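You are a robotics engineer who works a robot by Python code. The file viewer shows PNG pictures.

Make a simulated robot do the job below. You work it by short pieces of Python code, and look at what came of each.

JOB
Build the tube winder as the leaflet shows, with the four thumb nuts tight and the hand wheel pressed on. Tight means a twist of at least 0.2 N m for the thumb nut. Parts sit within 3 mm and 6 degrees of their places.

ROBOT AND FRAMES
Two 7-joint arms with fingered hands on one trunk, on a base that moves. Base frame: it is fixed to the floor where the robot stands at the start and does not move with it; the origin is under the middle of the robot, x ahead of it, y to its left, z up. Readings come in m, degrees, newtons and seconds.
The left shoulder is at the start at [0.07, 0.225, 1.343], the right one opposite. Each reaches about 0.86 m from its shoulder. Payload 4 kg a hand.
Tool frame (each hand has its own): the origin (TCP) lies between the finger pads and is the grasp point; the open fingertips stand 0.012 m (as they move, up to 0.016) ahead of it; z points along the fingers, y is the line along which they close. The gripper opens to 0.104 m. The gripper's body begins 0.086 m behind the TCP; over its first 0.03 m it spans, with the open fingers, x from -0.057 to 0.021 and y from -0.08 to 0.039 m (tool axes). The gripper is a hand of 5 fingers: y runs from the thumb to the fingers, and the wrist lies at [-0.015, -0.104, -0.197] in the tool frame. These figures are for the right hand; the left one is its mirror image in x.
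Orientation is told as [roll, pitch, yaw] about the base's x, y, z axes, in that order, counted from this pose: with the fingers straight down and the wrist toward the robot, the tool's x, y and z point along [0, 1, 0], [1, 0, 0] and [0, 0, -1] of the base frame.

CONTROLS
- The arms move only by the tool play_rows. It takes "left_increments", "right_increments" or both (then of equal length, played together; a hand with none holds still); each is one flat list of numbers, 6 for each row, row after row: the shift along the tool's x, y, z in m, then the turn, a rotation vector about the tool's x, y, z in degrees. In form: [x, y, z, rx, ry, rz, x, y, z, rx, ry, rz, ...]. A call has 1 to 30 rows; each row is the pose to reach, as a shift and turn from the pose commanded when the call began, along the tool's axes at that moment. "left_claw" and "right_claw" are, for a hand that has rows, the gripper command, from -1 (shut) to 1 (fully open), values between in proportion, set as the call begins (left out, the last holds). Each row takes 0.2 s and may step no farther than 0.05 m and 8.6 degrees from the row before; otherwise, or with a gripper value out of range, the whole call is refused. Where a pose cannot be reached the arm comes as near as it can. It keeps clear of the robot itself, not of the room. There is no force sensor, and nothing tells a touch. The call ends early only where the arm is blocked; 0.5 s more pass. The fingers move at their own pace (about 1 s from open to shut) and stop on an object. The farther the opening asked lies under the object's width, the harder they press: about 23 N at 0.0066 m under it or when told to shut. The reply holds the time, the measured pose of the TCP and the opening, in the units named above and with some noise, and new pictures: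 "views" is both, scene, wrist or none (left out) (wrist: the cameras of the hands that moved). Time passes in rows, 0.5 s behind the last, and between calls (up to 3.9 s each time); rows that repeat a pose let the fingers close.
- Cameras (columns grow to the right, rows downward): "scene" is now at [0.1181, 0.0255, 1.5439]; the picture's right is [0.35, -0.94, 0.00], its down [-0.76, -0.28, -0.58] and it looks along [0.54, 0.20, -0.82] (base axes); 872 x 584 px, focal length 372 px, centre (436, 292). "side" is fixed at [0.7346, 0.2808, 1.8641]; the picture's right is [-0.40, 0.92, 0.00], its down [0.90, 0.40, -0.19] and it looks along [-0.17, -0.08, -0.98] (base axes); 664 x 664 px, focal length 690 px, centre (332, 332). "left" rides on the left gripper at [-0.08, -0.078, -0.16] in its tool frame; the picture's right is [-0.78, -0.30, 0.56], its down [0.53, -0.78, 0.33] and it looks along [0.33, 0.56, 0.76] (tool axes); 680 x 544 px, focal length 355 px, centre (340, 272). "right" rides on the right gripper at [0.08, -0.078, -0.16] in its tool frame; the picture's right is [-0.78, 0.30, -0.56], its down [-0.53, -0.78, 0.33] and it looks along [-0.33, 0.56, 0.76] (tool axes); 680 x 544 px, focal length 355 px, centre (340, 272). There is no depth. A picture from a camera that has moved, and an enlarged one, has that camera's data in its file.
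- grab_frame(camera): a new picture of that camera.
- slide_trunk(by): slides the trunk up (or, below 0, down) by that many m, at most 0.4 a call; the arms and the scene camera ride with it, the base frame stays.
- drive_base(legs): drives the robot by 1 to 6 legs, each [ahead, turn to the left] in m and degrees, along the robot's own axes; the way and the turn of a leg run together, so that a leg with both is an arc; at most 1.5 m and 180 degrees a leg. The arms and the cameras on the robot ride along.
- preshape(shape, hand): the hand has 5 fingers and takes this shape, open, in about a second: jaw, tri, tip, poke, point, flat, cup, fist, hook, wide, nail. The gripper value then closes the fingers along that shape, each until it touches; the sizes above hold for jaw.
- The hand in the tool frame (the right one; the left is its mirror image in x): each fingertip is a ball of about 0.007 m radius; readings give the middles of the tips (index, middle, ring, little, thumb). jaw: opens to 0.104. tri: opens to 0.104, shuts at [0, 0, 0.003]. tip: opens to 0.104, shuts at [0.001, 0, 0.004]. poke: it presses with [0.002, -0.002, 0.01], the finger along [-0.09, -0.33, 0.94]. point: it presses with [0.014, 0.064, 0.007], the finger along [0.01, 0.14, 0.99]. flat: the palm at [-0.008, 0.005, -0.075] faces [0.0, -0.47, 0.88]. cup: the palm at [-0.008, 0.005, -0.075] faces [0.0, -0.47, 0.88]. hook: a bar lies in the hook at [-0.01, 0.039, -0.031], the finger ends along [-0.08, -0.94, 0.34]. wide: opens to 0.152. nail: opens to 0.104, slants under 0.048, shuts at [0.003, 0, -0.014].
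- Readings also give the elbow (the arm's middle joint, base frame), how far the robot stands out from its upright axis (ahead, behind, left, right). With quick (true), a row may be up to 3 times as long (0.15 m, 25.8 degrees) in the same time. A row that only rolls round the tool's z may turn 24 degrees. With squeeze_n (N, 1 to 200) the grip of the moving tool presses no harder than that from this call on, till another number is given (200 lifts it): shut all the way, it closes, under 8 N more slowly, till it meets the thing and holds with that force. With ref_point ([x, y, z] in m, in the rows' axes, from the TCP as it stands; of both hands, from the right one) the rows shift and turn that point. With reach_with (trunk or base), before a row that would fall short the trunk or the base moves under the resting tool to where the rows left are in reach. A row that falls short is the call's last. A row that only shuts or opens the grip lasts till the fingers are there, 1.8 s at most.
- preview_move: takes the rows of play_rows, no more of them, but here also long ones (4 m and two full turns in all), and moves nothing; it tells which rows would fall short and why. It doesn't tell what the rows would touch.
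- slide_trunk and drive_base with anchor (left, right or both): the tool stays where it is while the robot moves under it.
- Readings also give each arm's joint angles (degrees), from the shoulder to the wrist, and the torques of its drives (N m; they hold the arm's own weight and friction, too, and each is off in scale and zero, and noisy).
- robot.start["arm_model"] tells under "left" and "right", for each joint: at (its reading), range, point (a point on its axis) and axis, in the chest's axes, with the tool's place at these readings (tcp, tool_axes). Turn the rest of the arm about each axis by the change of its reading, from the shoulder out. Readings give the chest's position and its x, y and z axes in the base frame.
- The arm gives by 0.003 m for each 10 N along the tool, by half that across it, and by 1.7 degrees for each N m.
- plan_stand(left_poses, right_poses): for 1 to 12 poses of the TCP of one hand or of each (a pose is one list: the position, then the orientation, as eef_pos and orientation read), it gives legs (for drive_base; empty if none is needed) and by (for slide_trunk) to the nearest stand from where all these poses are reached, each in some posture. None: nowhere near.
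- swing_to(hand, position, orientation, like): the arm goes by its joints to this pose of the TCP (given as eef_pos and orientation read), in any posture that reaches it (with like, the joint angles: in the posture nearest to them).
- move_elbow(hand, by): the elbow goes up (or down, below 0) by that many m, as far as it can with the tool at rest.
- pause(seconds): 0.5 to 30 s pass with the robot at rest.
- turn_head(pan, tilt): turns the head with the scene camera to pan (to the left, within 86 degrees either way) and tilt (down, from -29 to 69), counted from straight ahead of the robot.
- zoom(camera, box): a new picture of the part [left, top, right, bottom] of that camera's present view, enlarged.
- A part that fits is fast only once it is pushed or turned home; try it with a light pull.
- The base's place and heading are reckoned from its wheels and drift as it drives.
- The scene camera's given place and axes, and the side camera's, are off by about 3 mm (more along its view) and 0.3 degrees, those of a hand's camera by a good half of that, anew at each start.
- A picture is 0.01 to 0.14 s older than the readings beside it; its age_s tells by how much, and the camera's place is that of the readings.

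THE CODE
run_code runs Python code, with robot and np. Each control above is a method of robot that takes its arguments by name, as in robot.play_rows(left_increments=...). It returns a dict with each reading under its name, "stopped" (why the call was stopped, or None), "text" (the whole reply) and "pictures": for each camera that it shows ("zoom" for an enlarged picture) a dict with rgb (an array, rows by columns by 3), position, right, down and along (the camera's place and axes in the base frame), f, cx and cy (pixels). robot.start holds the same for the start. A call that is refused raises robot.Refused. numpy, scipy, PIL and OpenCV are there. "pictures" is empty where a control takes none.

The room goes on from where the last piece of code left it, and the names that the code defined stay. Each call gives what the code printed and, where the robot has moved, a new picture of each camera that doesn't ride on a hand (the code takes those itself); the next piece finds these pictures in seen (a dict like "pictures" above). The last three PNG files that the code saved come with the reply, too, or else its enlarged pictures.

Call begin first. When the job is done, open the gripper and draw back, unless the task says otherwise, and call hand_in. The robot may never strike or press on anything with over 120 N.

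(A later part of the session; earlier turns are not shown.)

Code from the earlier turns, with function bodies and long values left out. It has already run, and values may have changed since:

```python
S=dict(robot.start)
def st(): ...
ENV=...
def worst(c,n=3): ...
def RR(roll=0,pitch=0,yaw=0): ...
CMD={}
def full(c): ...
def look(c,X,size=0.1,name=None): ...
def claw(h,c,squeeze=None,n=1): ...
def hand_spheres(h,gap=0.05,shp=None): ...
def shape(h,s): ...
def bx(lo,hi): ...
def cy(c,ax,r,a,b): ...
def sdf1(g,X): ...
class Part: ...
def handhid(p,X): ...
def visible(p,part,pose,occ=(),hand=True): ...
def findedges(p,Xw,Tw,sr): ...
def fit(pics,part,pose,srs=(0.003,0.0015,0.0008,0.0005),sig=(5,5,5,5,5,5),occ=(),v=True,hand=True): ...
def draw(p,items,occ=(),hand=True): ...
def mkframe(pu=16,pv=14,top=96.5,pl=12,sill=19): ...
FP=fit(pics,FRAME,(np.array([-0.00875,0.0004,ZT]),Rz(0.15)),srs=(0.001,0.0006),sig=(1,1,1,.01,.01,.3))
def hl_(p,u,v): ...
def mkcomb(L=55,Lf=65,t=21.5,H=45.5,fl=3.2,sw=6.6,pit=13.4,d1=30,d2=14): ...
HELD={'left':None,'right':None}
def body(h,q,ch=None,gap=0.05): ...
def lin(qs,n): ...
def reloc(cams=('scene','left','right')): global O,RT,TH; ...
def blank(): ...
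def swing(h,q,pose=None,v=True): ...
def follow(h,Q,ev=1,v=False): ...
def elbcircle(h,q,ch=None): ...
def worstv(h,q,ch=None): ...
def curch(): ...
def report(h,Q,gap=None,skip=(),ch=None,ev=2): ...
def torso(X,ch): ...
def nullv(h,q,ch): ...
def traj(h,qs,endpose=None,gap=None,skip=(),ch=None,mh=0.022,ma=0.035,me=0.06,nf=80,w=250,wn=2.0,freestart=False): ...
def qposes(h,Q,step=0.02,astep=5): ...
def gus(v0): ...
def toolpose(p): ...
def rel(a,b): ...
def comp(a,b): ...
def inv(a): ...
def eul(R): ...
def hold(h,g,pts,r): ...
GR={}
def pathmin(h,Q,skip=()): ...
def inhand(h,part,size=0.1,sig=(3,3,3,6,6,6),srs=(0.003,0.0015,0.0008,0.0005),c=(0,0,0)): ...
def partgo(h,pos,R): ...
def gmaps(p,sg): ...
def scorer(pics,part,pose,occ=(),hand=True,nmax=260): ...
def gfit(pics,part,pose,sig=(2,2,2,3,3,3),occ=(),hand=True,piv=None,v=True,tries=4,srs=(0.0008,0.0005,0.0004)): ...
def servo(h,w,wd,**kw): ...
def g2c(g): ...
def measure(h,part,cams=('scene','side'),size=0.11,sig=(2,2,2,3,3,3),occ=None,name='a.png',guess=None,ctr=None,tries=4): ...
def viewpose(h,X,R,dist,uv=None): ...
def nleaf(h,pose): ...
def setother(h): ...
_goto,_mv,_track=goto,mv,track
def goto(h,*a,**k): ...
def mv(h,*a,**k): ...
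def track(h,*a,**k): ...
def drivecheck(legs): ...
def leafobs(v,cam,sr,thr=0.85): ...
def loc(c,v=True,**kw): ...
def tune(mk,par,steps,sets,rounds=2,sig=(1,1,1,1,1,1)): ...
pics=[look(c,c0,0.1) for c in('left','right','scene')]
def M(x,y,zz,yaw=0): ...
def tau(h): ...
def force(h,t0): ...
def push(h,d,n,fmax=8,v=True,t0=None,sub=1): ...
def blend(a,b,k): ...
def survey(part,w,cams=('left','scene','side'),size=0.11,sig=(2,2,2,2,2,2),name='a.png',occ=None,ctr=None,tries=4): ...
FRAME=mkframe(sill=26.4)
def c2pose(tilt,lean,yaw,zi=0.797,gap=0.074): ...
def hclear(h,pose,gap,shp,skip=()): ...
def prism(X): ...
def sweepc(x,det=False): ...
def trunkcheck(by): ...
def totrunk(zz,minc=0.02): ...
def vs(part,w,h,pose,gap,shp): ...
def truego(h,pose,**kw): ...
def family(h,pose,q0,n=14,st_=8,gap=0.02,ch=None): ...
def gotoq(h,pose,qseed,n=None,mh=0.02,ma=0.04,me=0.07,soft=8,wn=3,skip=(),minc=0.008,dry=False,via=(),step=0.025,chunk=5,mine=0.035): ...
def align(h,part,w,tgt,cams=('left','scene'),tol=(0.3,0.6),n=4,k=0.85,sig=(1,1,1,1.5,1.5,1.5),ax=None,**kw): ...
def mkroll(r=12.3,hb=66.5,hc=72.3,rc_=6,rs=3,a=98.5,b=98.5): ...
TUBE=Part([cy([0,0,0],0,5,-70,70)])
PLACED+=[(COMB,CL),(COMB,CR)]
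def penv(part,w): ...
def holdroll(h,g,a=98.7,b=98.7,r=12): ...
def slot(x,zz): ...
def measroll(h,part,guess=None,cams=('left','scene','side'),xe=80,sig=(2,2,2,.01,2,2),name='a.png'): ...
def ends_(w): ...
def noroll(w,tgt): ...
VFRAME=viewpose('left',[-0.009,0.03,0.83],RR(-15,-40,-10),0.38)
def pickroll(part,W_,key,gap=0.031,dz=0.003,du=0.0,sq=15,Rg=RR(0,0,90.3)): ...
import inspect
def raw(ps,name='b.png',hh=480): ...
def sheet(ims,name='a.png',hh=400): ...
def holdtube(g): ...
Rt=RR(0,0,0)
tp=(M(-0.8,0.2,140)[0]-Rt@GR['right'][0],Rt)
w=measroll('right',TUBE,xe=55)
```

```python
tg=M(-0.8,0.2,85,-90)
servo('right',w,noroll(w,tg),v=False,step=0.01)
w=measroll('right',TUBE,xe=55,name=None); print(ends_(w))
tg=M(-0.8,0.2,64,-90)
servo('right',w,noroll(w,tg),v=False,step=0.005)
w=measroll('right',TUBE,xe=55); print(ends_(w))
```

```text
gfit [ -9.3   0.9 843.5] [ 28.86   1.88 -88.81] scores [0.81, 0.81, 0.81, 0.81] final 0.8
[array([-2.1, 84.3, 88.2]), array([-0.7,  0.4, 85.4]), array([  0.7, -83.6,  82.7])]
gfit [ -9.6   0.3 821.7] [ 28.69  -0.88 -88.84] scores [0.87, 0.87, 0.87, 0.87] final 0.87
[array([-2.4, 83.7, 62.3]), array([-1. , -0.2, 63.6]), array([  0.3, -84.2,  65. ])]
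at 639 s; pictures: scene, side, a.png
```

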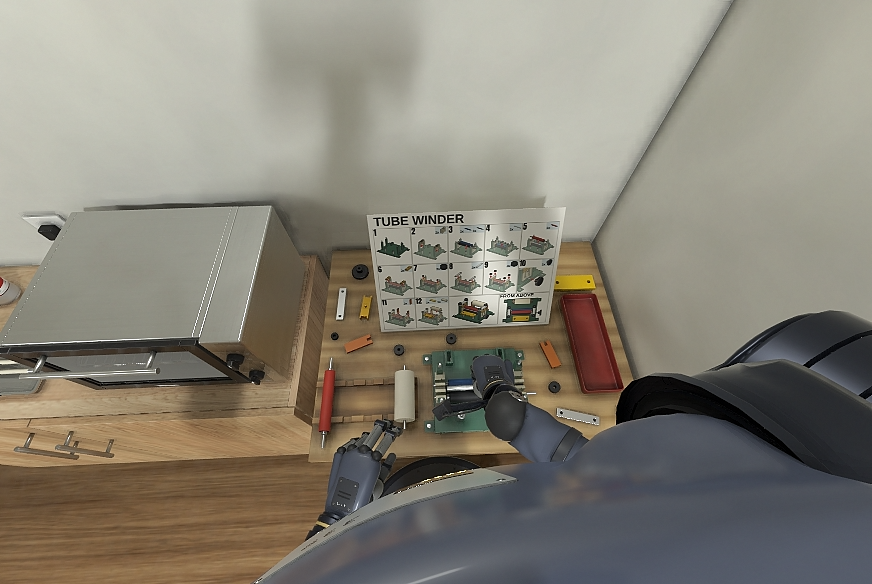

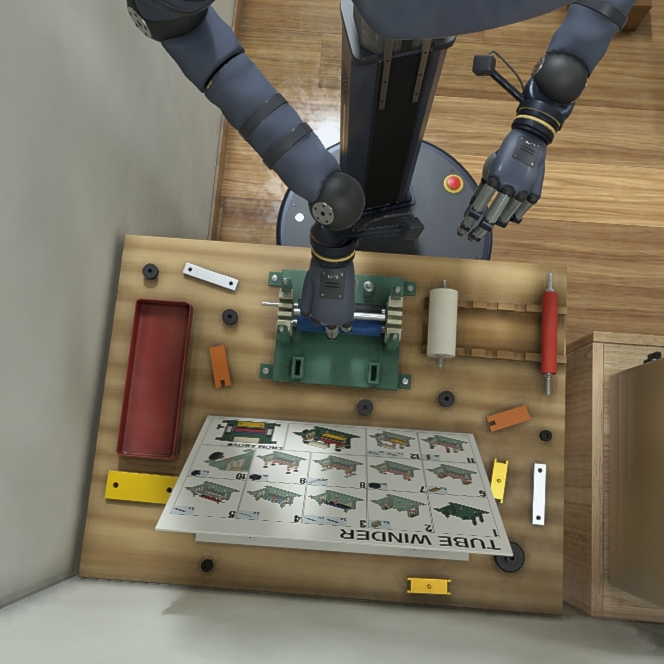

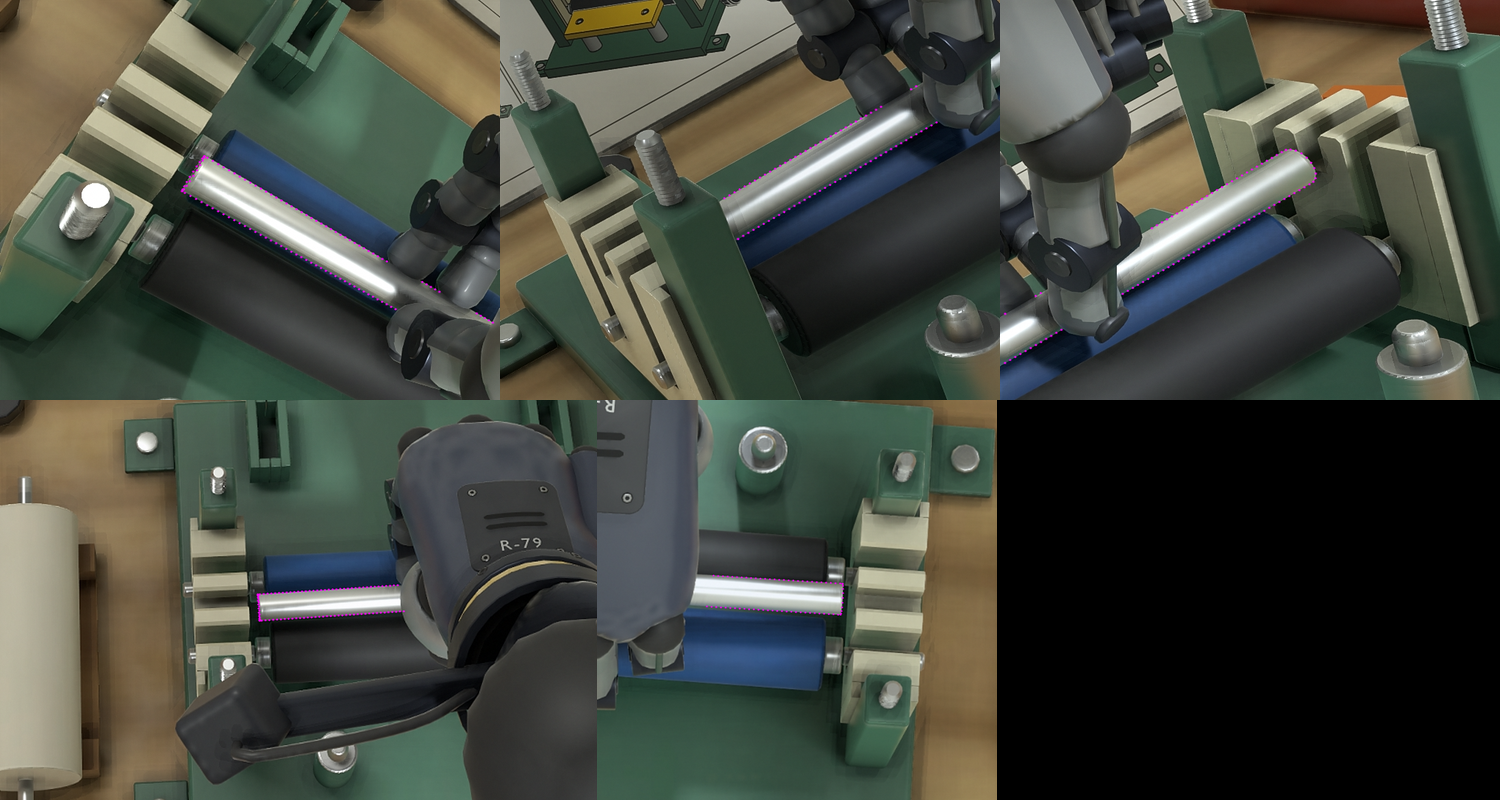

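```python
g=blend(w,noroll(w,tg),0.5); g=(tg[0]+[0,0.0002,-0.001],g[1]); servo('right',w,g,v=False)
print(push('right',[0,0,-0.006],4,fmax=3))
print(claw('right',g2c(0.014),n=5)); HELD['right']=None
print(push('right',[0,0,0.02],3,fmax=5,v=False))
mv('right',d=[0,0,0.07],free=False,check=False,v=False)
WT=survey(TUBE,M(-0.8,0.2,52.7,-90),cams=('left','scene','side','right'),sig=(1,2,1,1,.01,1),size=0.2)
print(ends_(WT))
```

```text
1.5 [-0.0, 0.0, 0.0] [-1.0, 0.0, 0.4]
3.0 [-0.1, -0.1, 0.2] [1.2, 0.9, -1.0]
4.5 [0.2, 0.3, -0.6] [0.2, 0.8, 0.7]
6.0 [-0.5, -0.3, 3.0] [1.3, -0.2, 0.6]
contact at (np.float64(6.0), [-0.5, -0.3, 3.0], [1.3, -0.2, 0.6])
False
0.0135
True
gfit [ -9.4   2.3 809.4] [  0.     0.19 -89.82] scores [0.85, 0.85, 0.85, 0.85] final 0.84
[array([-0.7, 85.8, 51.6]), array([-0.8,  1.8, 51.3]), array([ -0.9, -82.2,  51. ])]
at 647 s; pictures: scene, side, a.png
```

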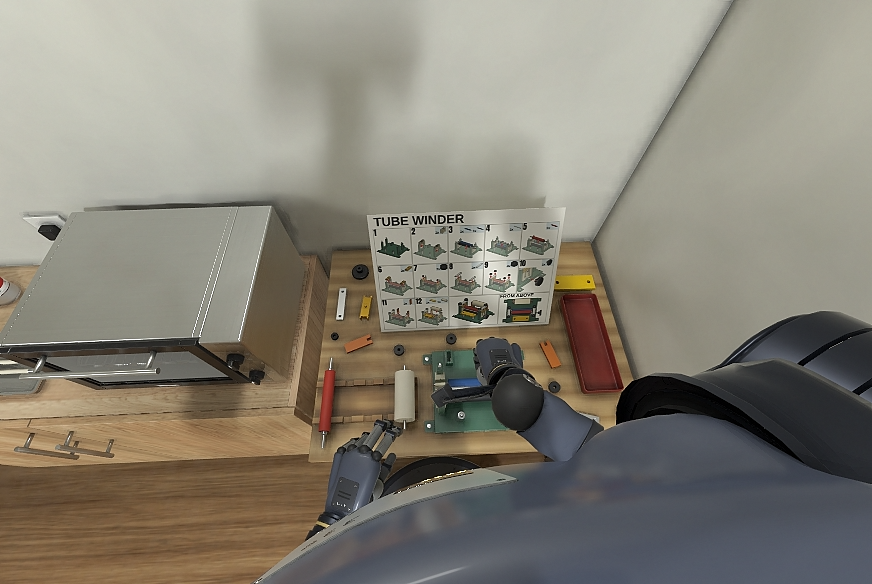

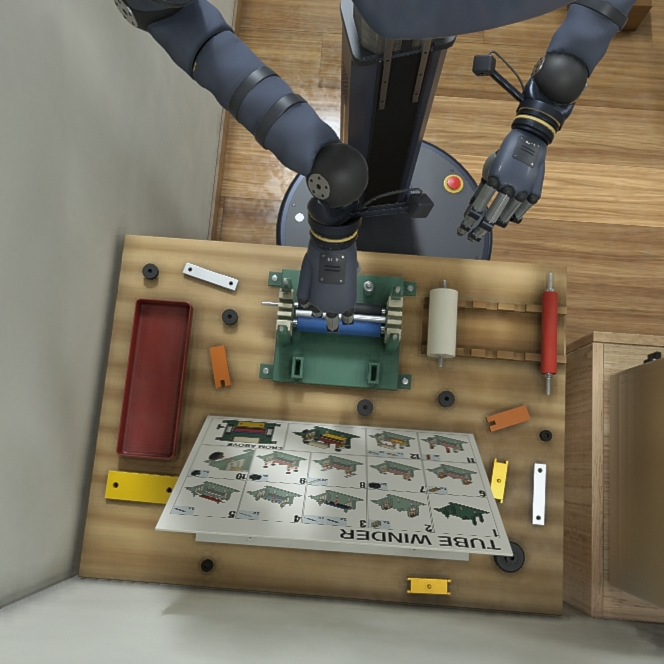

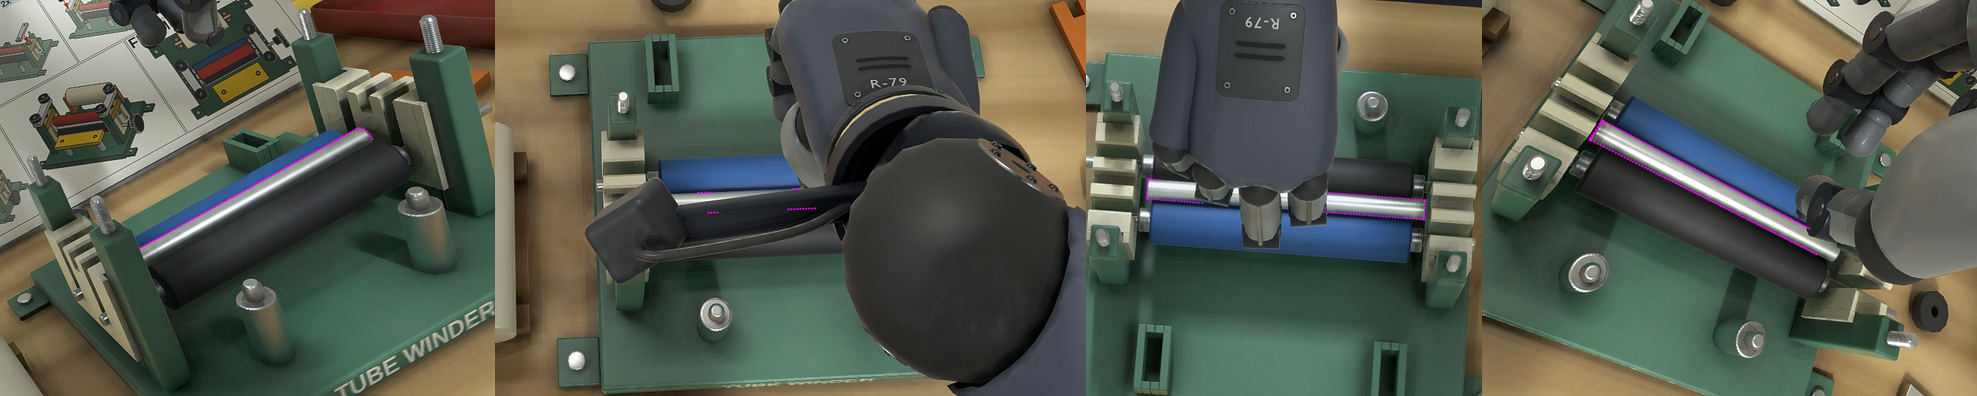

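```python
PLACED.append((TUBE,WT)); ENV['tube']=penv(TUBE,WT)
goto('right',(np.array([-0.02,-0.02,0.96]),RR(0,10,45)))
mv('right',np.array([0.0,-0.13,0.97]),RR(0,10,45))
for c in ('left','scene','side'): loc(c,v=False)
pics=[look(c,M(-0.8,s*70,52)[0],0.04) for c in ('scene','side') for s in (1,-1)]+[look('left',M(-0.8,-70,52)[0],0.04)]
occ=[(FRAME,FP)]+PLACED[:-1]
w=gfit(pics,TUBE,WT,sig=(1,2,1,1,.01,1),occ=occ); print(ends_(w))
sheet([draw(p,[(TUBE,w)],occ=occ) for p in pics])
```

```text
plan right n 9 cost 155 ik 0.0 [(0.046, 'postR', 'hand33'), (0.063, 'rwall', 'up6')] qend [-31  20  -6 133  19 -72 -10]
NOT MOVED from row 0 ik 0.0 [(-0.013, 'rwall', 'up6'), (0.08, 'postR', 'hand33')] [-41.  33.  14. 130.  41. -63. -18.]
Traceback (most recent call last):
  File "code122", line 3, in <module>
    mv('right',np.array([0.0,-0.13,0.97]),RR(0,10,45))
    ~~^^^^^^^^^^^^^^^^^^^^^^^^^^^^^^^^^^^^^^^^^^^^^^^^
Halt: check
at 654 s; pictures: scene, side
```

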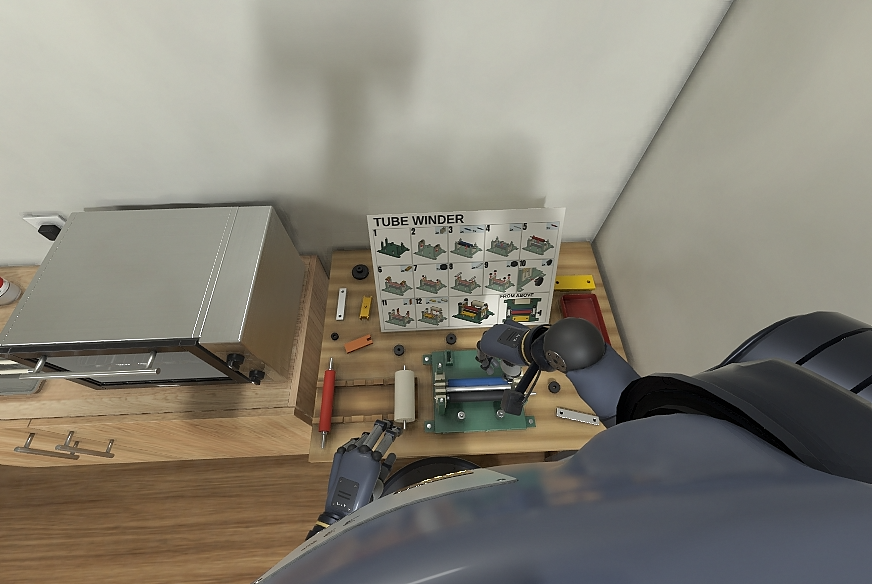

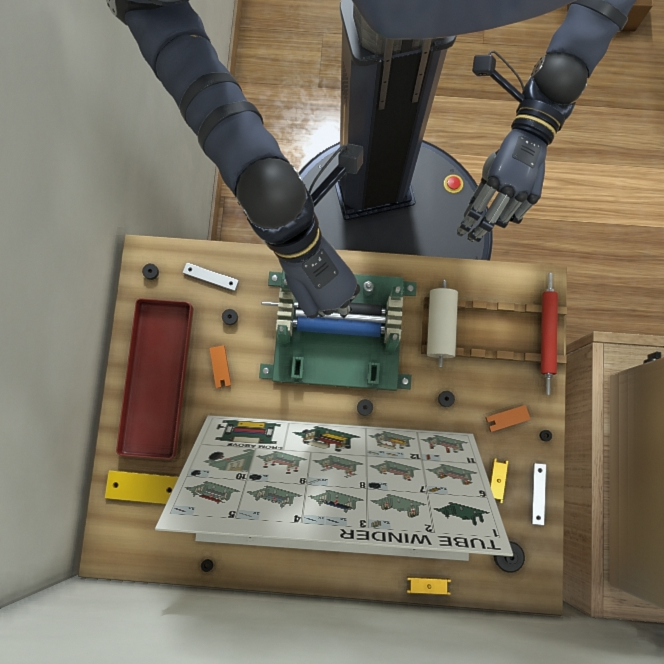

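```python
for c in ('left','scene','side','right'): loc(c,v=False)
pics=[look(c,M(-0.8,s*70,52)[0],0.04) for c in ('scene','side') for s in (1,-1)]+[look('left',M(-0.8,-70,52)[0],0.04),look('right',M(-0.8,70,52)[0],0.04)]
occ=[(FRAME,FP)]+PLACED[:-1]
w=gfit(pics,TUBE,WT,sig=(1,2,1,1,.01,1),occ=occ); print(ends_(w))
sheet([draw(p,[(TUBE,w)],occ=occ) for p in pics])
```

```text
gfit [ -9.4   2.3 809.3] [  0.     0.11 -89.81] scores [0.88, 0.88, 0.88, 0.88] final 0.88
[array([-0.8, 85.8, 51.4]), array([-0.8,  1.8, 51.3]), array([ -0.9, -82.2,  51.1])]
at 654 s; pictures: a.png
```

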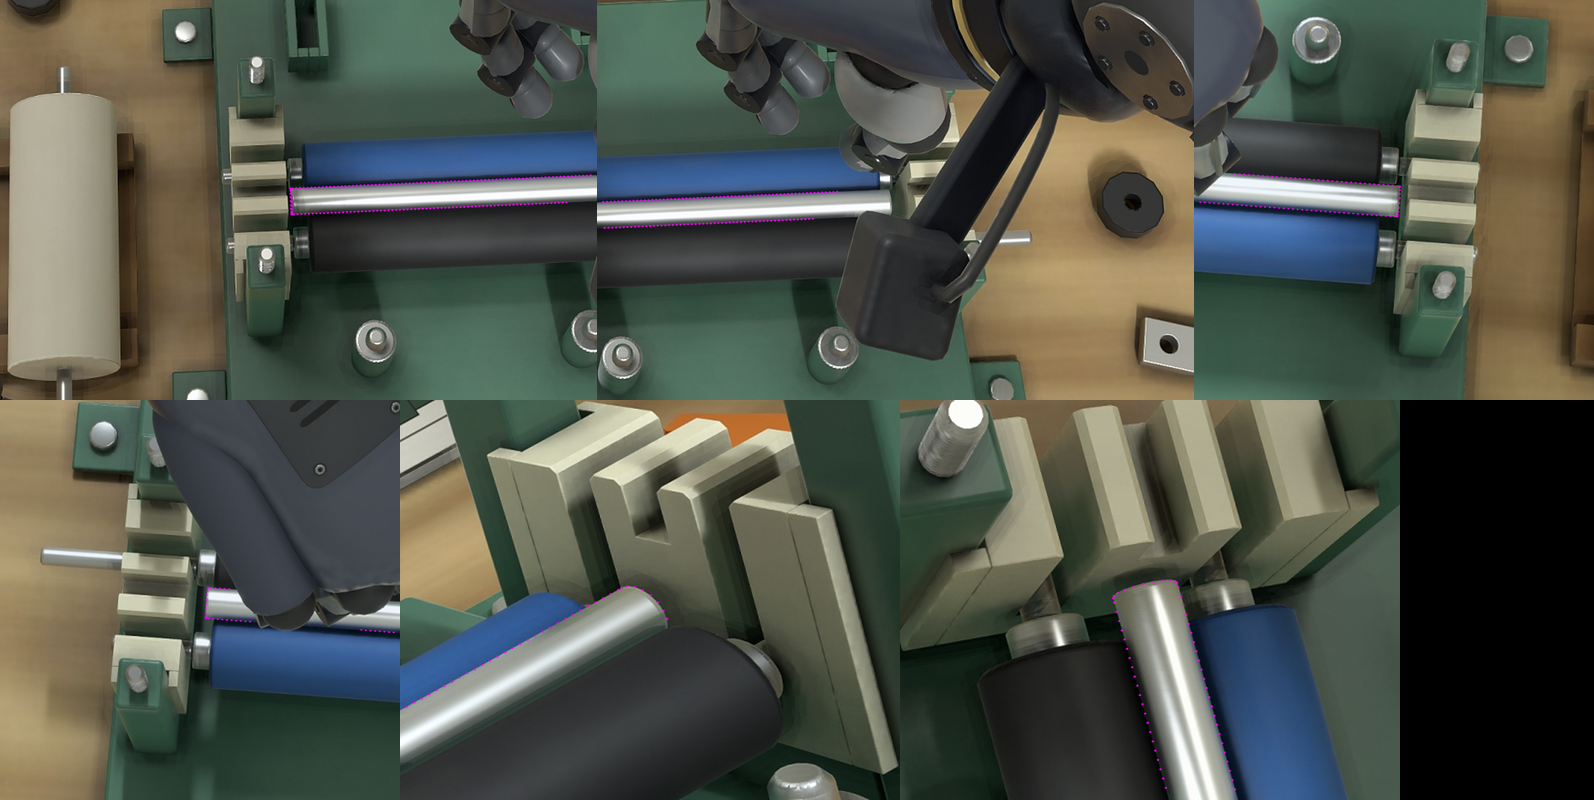

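```python
WT=w
shape('right','poke'); print(S['right_fingertips'],S['right_finger_gap'])
P_=hand_spheres('right',S['right_finger_gap'],'poke'); print(np.c_[np.arange(len(P_[0])),(P_[0]*1000).round(0),(P_[1]*1000).round(0)][14:].tolist())
Rt=RR(0,15,0); tip=np.array(S['right_fingertips'][0])
tp=(M(-0.8,0,51.3+12+20)[0]-Rt@tip,Rt)
goto('right',(tp[0]+[0,0,0.05],Rt),dry=True)
print(worst(hclear('right',(tp[0]-[0,0,0.02],Rt),S['right_finger_gap'],'poke',('other',)),4))
blank()
```

```text
[[0.0018, 0.0071, 0.0047], [-0.0093, -0.0032, -0.0452], [-0.025, -0.0082, -0.0495], [-0.0389, -0.0085, -0.0561], [0.0096, 0.0003, -0.0391]] 0.0
[[14.0, 0.0, -30.0, -95.0, 16.0], [15.0, 0.0, -35.0, -51.0, 11.0], [16.0, 0.0, -33.0, -73.0, 11.0], [17.0, 0.0, -24.0, -18.0, 8.0], [18.0, 0.0, -30.0, -34.0, 8.0], [19.0, 0.0, -7.0, 3.0, 7.0], [20.0, 0.0, -16.0, -8.0, 7.0], [21.0, 9.0, 27.0, -82.0, 10.0], [22.0, 9.0, 27.0, -38.0, 8.0], [23.0, 9.0, 27.0, -60.0, 8.0], [24.0, 9.0, 17.0, -12.0, 7.0], [25.0, 9.0, 22.0, -25.0, 7.0], [26.0, 9.0, 7.0, 4.0, 7.0], [27.0, 9.0, 12.0, -4.0, 7.0], [28.0, -9.0, 25.0, -78.0, 10.0], [29.0, -9.0, 28.0, -31.0, 8.0], [30.0, -9.0, 27.0, -54.0, 8.0], [31.0, -9.0, 0.0, -34.0, 8.0], [32.0, -9.0, 14.0, -32.0, 8.0], [33.0, -9.0, -7.0, -52.0, 7.0], [34.0, -9.0, -4.0, -43.0, 7.0], [35.0, -27.0, 25.0, -78.0, 10.0], [36.0, -27.0, 28.0, -31.0, 8.0], [37.0, -27.0, 27.0, -54.0, 8.0], [38.0, -27.0, 0.0, -34.0, 8.0], [39.0, -27.0, 14.0, -32.0, 8.0], [40.0, -27.0, -7.0, -52.0, 7.0], [41.0, -27.0, -4.0, -43.0, 7.0], [42.0, -44.0, 22.0, -86.0, 10.0], [43.0, -44.0, 25.0, -39.0, 8.0], [44.0, -44.0, 24.0, -62.0, 8.0], [45.0, -44.0, -3.0, -42.0, 8.0], [46.0, -44.0, 11.0, -40.0, 8.0], [47.0, -44.0, -10.0, -60.0, 7.0], [48.0, -44.0, -7.0, -51.0, 7.0]]
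plan right n 8 cost 116 ik 0.0 [(0.047, 'postR', 'hand36'), (0.063, 'postL', 'hand26')] qend [-27  11 -15 121 -11 -75  37]
[(0.0007, 'tube', 26), (0.0071, 'black', 26), (0.0072, 'blue', 26), (0.0217, 'postR', 43)]
at 655 s; pictures: scene, side, a.png
```

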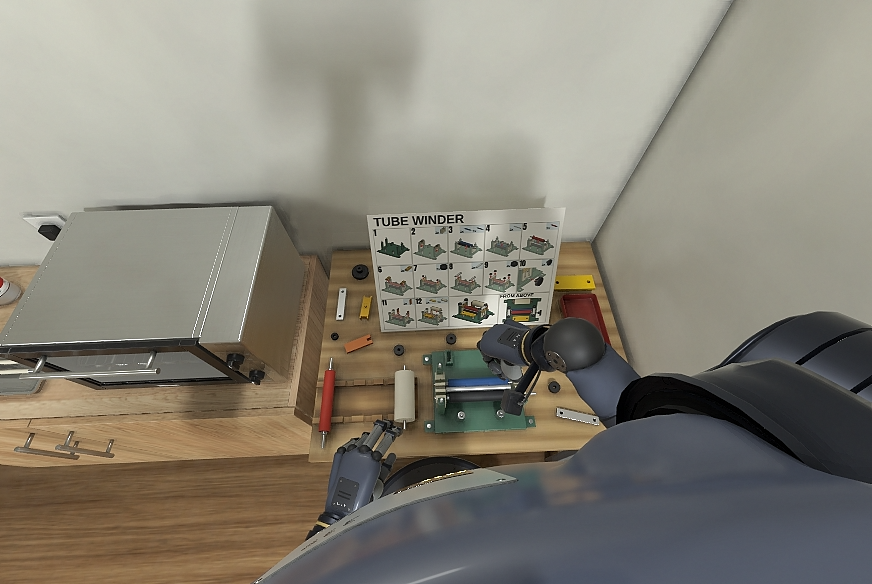

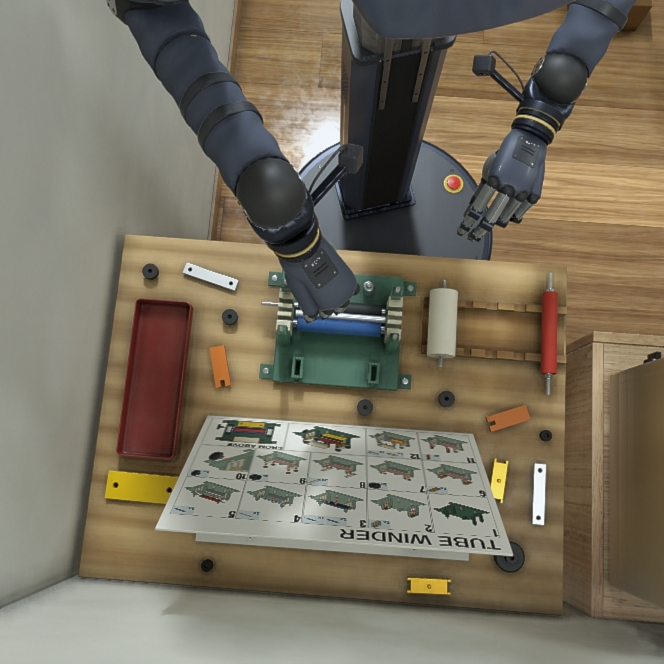

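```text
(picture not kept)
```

```python
Rt=RR(0,5,0)
tp=(M(-0.8,4,51.3+12+8)[0]-Rt@tip,Rt)
goto('right',(tp[0]+[0,0,0.06],Rt))
truego('right',(tp[0]+[0,0,0.02],Rt),step=0.01,v=False,skip=('tube','blue','black'))
truego('right',tp,step=0.005,v=False,check=False)
def tippos(h,i=0):
    loc(h,v=False);t=toolpose(full(h));return t[0]+t[1]@np.array(S[h+'_fingertips'][i])
def mach(X):return (rel(FP,(X,np.eye(3)))[0]*1000).round(1)
print(mach(tippos('right')))
print(push('right',[0,0,-0.012],12,fmax=2.5))
print(mach(tippos('right')),S['right_fingertips'][0])
sheet([look('left',M(0,0,55)[0],0.08),look('right',M(0,0,55)[0],0.08)])
```

```text
plan right n 8 cost 163 ik 0.0 [(0.043, 'postR', 'hand26'), (0.059, 'postL', 'hand26')] qend [-31  14 -20 121 -23 -64  48]
true-cmd [ 0.3 -0.4  0.4] [ 0.2   0.2  -0.18]
true-cmd [ 0.3 -0.3  0.3] [ 0.13  0.2  -0.15]
[-9.3  4.3 74.4]
1.0 [-0.0, 0.0, 0.0] [0.5, 0.7, -0.1]
2.0 [-0.1, -0.2, 0.3] [-0.9, 0.2, 0.1]
3.0 [-0.0, -0.2, 0.3] [-1.1, 0.5, -0.5]
4.0 [-0.1, -0.2, 0.4] [-0.8, 0.1, 0.7]
5.0 [-0.1, -0.3, 0.2] [-1.0, -0.4, -1.1]
6.0 [-0.1, -0.3, 0.4] [-0.2, -0.3, -0.6]
7.0 [-0.1, -0.3, 0.2] [-0.8, -0.4, -0.2]
8.0 [1.0, 0.6, -1.9] [0.7, -0.7, -0.7]
9.0 [-0.1, -0.5, 0.4] [0.0, 0.1, -1.6]
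10.0 [-0.3, -0.5, 0.5] [0.3, 0.3, -0.6]
11.0 [2.1, 0.4, -0.4] [-0.5, -0.2, -0.4]
12.0 [1.9, 0.3, -1.5] [-0.8, -0.3, 0.7]
True
[-9.2  4.5 62.1] [0.0019, -0.0013, 0.0022]
at 670 s; pictures: scene, side, a.png
```

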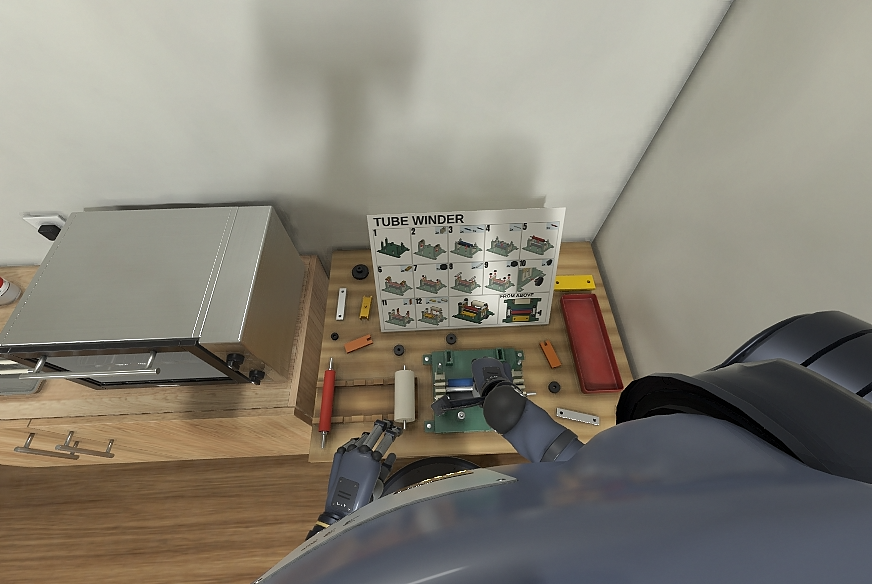

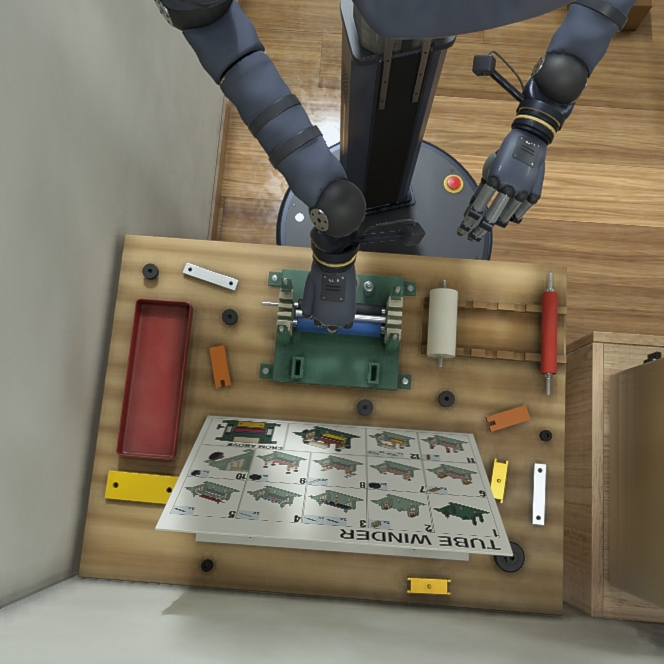

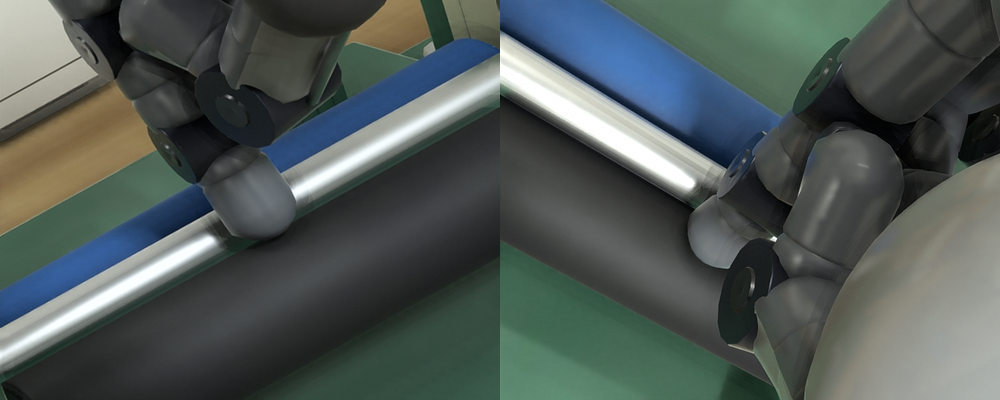

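```python
mv('right',d=[0,0,0.008],free=False,check=False,v=False)
mv('right',d=[0.0084,0,0],free=False,check=False,v=False)
t=mach(tippos('right'));print(t)
mv('right',d=[(-0.8-t[0])*1e-3,0,(67-t[2])*1e-3],free=False,check=False,v=False)
print(mach(tippos('right')))
print(push('right',[0,0,-0.006],8,fmax=3))
print(mach(tippos('right')),S['right_fingertips'][0])
sheet([look('left',M(0,0,55)[0],0.08),look('right',M(0,0,55)[0],0.08)])
```

```text
[-0.   5.3 69.9]
[-0.4  5.2 66.9]
0.8 [-0.0, 0.0, 0.0] [1.3, 0.7, 0.8]
1.5 [-1.6, -1.1, 0.2] [1.2, 1.1, 0.4]
2.3 [1.0, 2.0, -0.7] [1.3, 1.1, -0.4]
3.0 [1.7, -0.6, 2.4] [1.7, 1.0, 0.4]
3.8 [2.4, 0.0, 1.3] [0.8, -0.2, 1.2]
4.5 [2.4, 0.4, 0.4] [1.0, -0.2, 1.5]
5.2 [-0.7, -0.4, -0.3] [-0.3, 1.6, 0.1]
6.0 [0.5, -0.1, 0.0] [0.3, 1.8, 0.6]
True
[ 1.2  4.8 59.6] [0.0019, 0.0001, 0.0031]
at 677 s; pictures: scene, side, a.png
```

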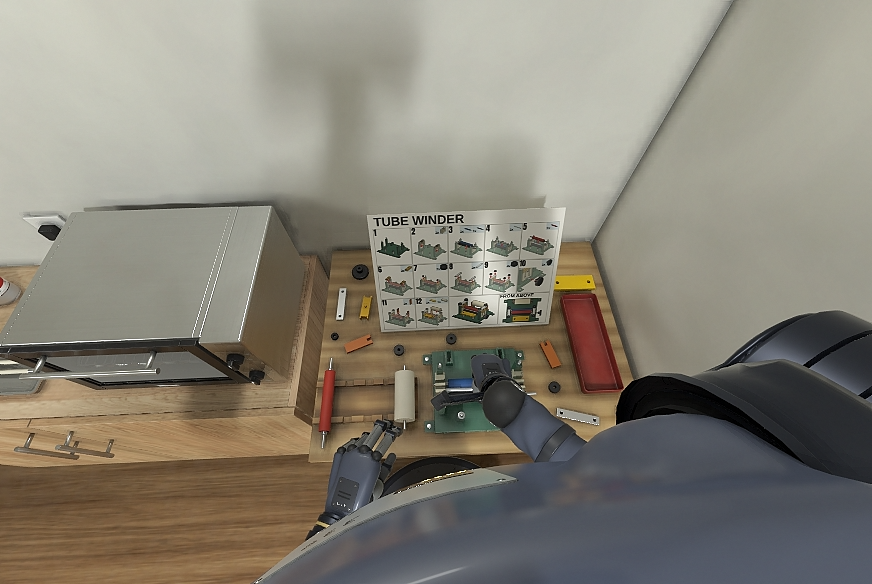

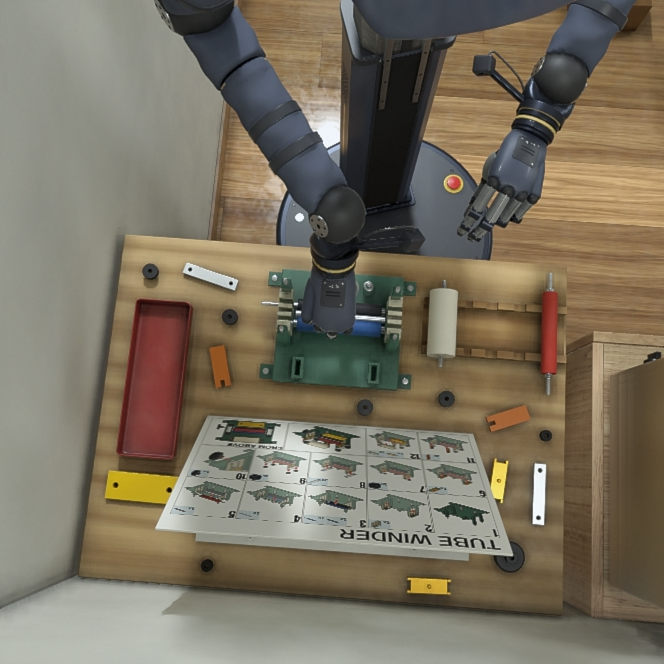

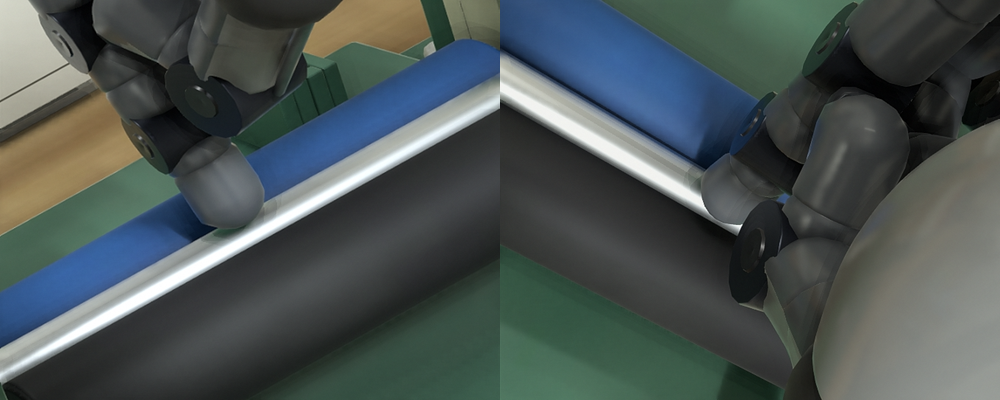

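```python
def tubey():
    for c in ('left','scene','side','right'): loc(c,v=False)
    pics=[look(c,M(-0.8,s*70,52)[0],0.04) for c,s in (('side',1),('side',-1),('left',-1),('right',1))]
    occ=[(FRAME,FP)]+[p for p in PLACED if p[0] is not TUBE]
    w=gfit(pics,TUBE,WT,sig=(1,2,1,1,.01,1),occ=occ); print(ends_(w)); sheet([draw(p,[(TUBE,w)],occ=occ) for p in pics]); return w
push('right',[-0.0008,0,-0.0005],1,fmax=5)
push('right',[0,-0.0025,0],3,fmax=5)
print(mach(tippos('right')),S['right_fingertips'][0])
w=tubey()
```

```text
0.9 [-0.0, 0.0, 0.0] [-0.6, -0.7, -0.1]
0.8 [-0.0, 0.0, 0.0] [0.0, 0.5, -0.0]
1.7 [-0.2, -0.0, 0.9] [0.7, 0.9, 2.1]
2.5 [0.4, 1.0, 0.5] [2.0, 0.2, 0.6]
[ 1.5  2.7 62.5] [0.0016, -0.0001, 0.0027]
gfit [ -9.5   2.6 809. ] [  0.     0.1  -89.74] scores [0.78, 0.78, 0.78, 0.78] final 0.78
[array([-1. , 86. , 51.1]), array([-0.9,  2. , 50.9]), array([ -0.9, -82. ,  50.8])]
at 685 s; pictures: scene, side, a.png
```

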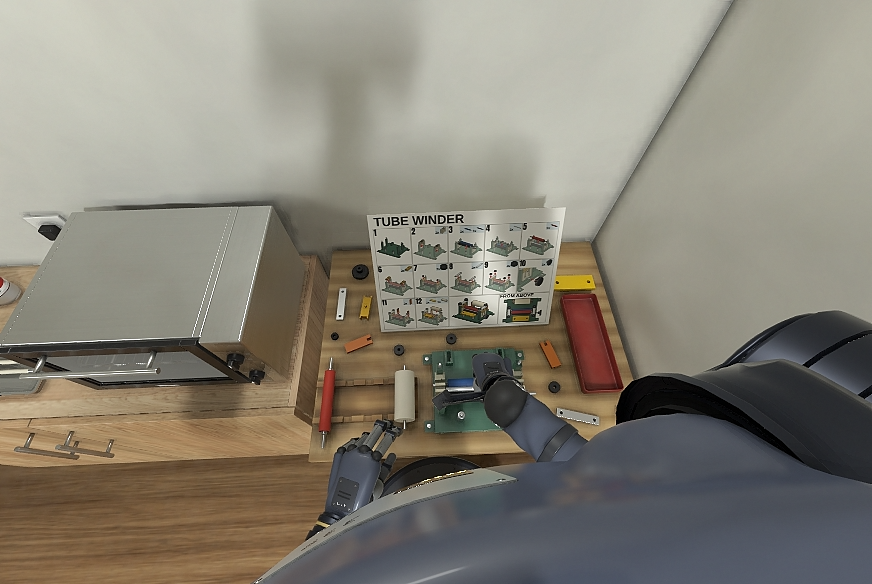

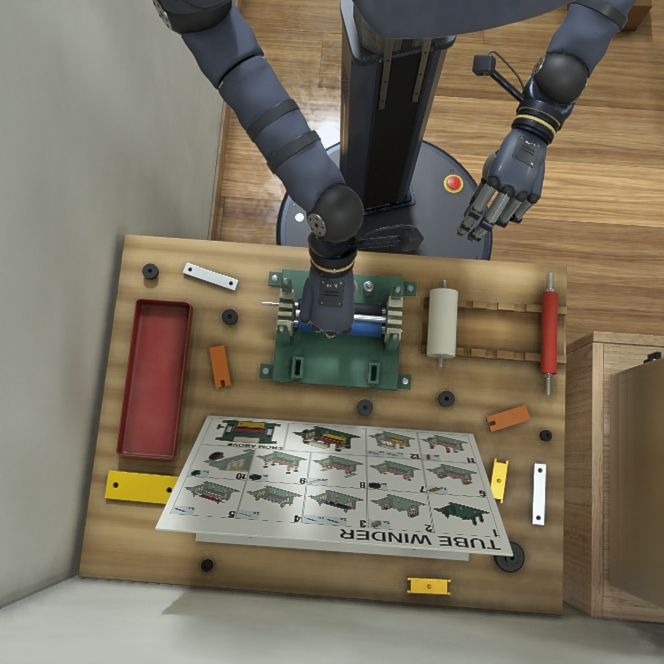

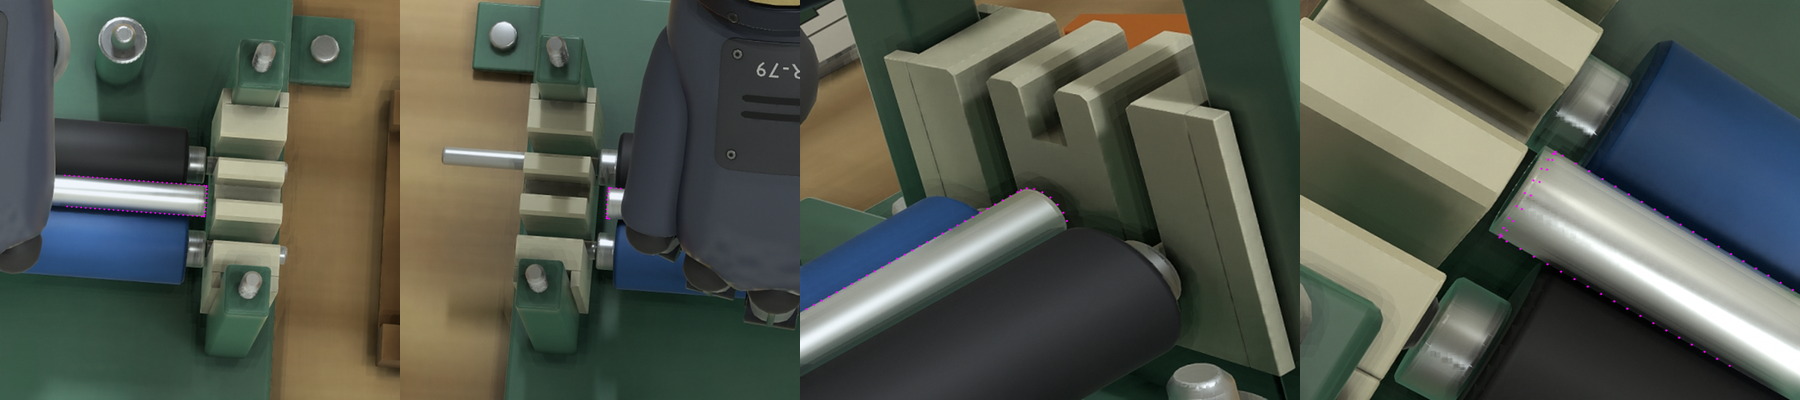

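```python
def tipk(h,i=0):return mach(CMD[h][0]+CMD[h][1]@np.array(S[h+'_fingertips'][i]))
print(tipk('right'))
t0=None
push('right',[-0.001,0,-0.002],3,fmax=5)
print(tipk('right'),S['right_fingertips'][0])
push('right',[0,-0.0025,0],3,fmax=6)
print(tipk('right'),S['right_fingertips'][0])
w=tubey()
```

```text
[-1.2  1.6 60.2]
0.7 [-0.0, 0.0, 0.0] [2.6, -0.9, 3.7]
1.5 [-0.6, -0.6, 0.6] [2.9, -0.8, 4.4]
2.2 [-1.2, -1.4, 2.3] [3.3, -0.9, 4.9]
[-0.2  2.  56.4] [0.002, 0.0021, 0.0043]
0.8 [-0.0, 0.0, 0.0] [3.3, -0.4, 4.9]
1.7 [-0.1, 0.0, 0.1] [3.3, 0.5, 5.1]
2.5 [-0.4, 0.4, 0.2] [3.5, 2.1, 3.9]
[-0.6 -1.  57.2] [0.0015, 0.0016, 0.0036]
gfit [ -9.5   1.8 808.8] [  0.     0.25 -89.72] scores [0.86, 0.86, 0.86, 0.86] final 0.85
[array([-1. , 85.3, 51.1]), array([-0.9,  1.3, 50.8]), array([ -0.9, -82.7,  50.4])]
at 691 s; pictures: scene, side, a.png
```

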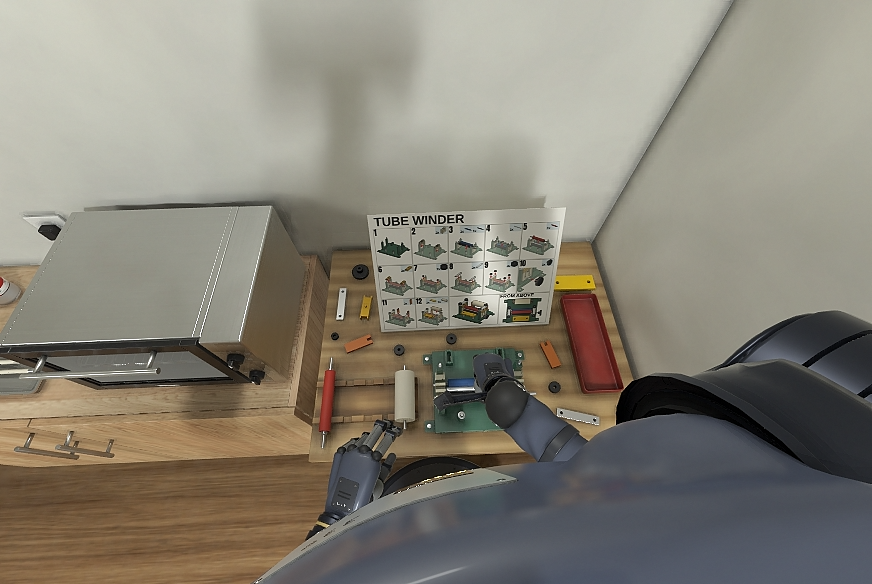

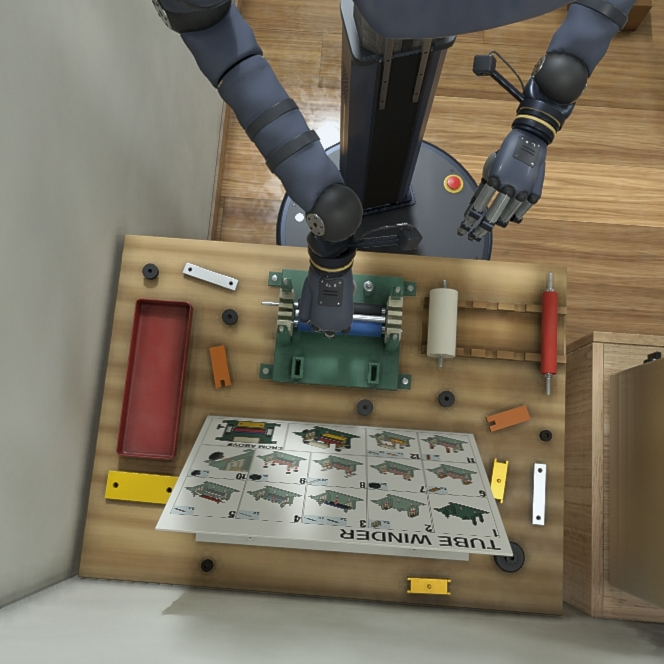

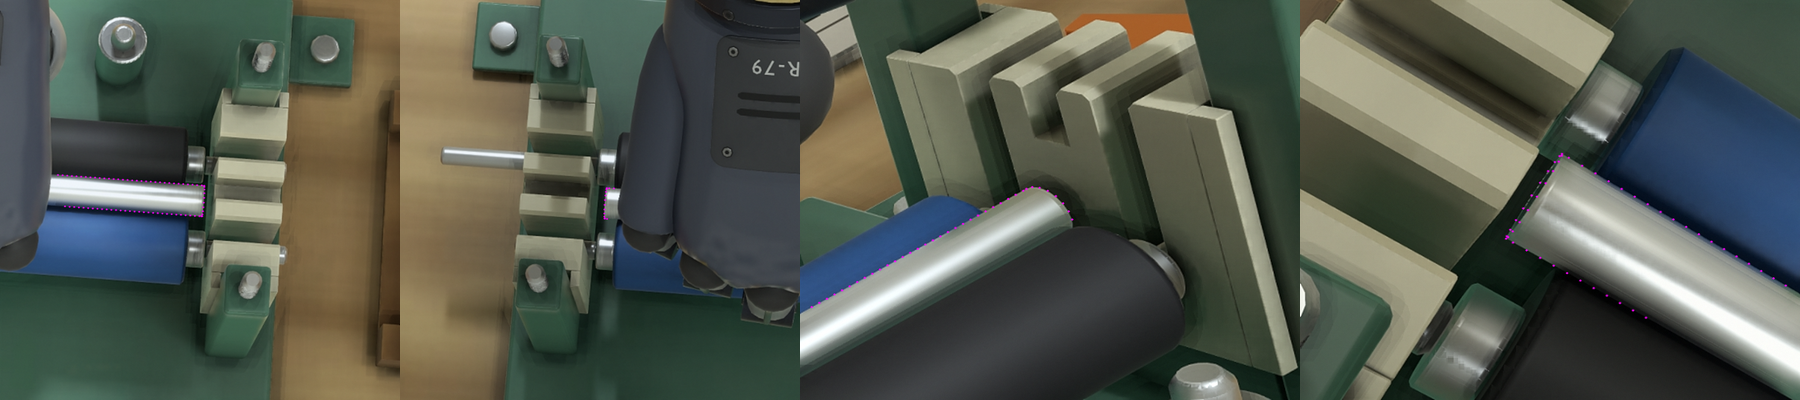

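```python
push('right',[0,-0.0018,0],2,fmax=6)
w=tubey()
mv('right',d=[0.002,0.001,0.008],free=False,check=False,v=False,step=0.003)
mv('right',d=[0,0,0.06],free=False,check=False,v=False)
w=tubey()
```

```text
0.9 [-0.0, 0.0, 0.0] [3.3, 2.8, 3.9]
1.8 [1.0, 2.3, -1.9] [2.7, 3.5, 4.2]
gfit [ -9.5   1.7 808.9] [  0.     0.26 -89.74] scores [0.86, 0.86, 0.86, 0.86] final 0.85
[array([-1. , 85.2, 51.2]), array([-0.9,  1.2, 50.8]), array([ -0.9, -82.8,  50.4])]
gfit [ -9.5   2.  809.1] [  0.01   0.26 -89.75] scores [0.87, 0.87, 0.87, 0.87] final 0.87
[array([-0.9, 85.5, 51.4]), array([-0.9,  1.5, 51.1]), array([ -0.9, -82.5,  50.7])]
at 695 s; pictures: scene, side, a.png
```

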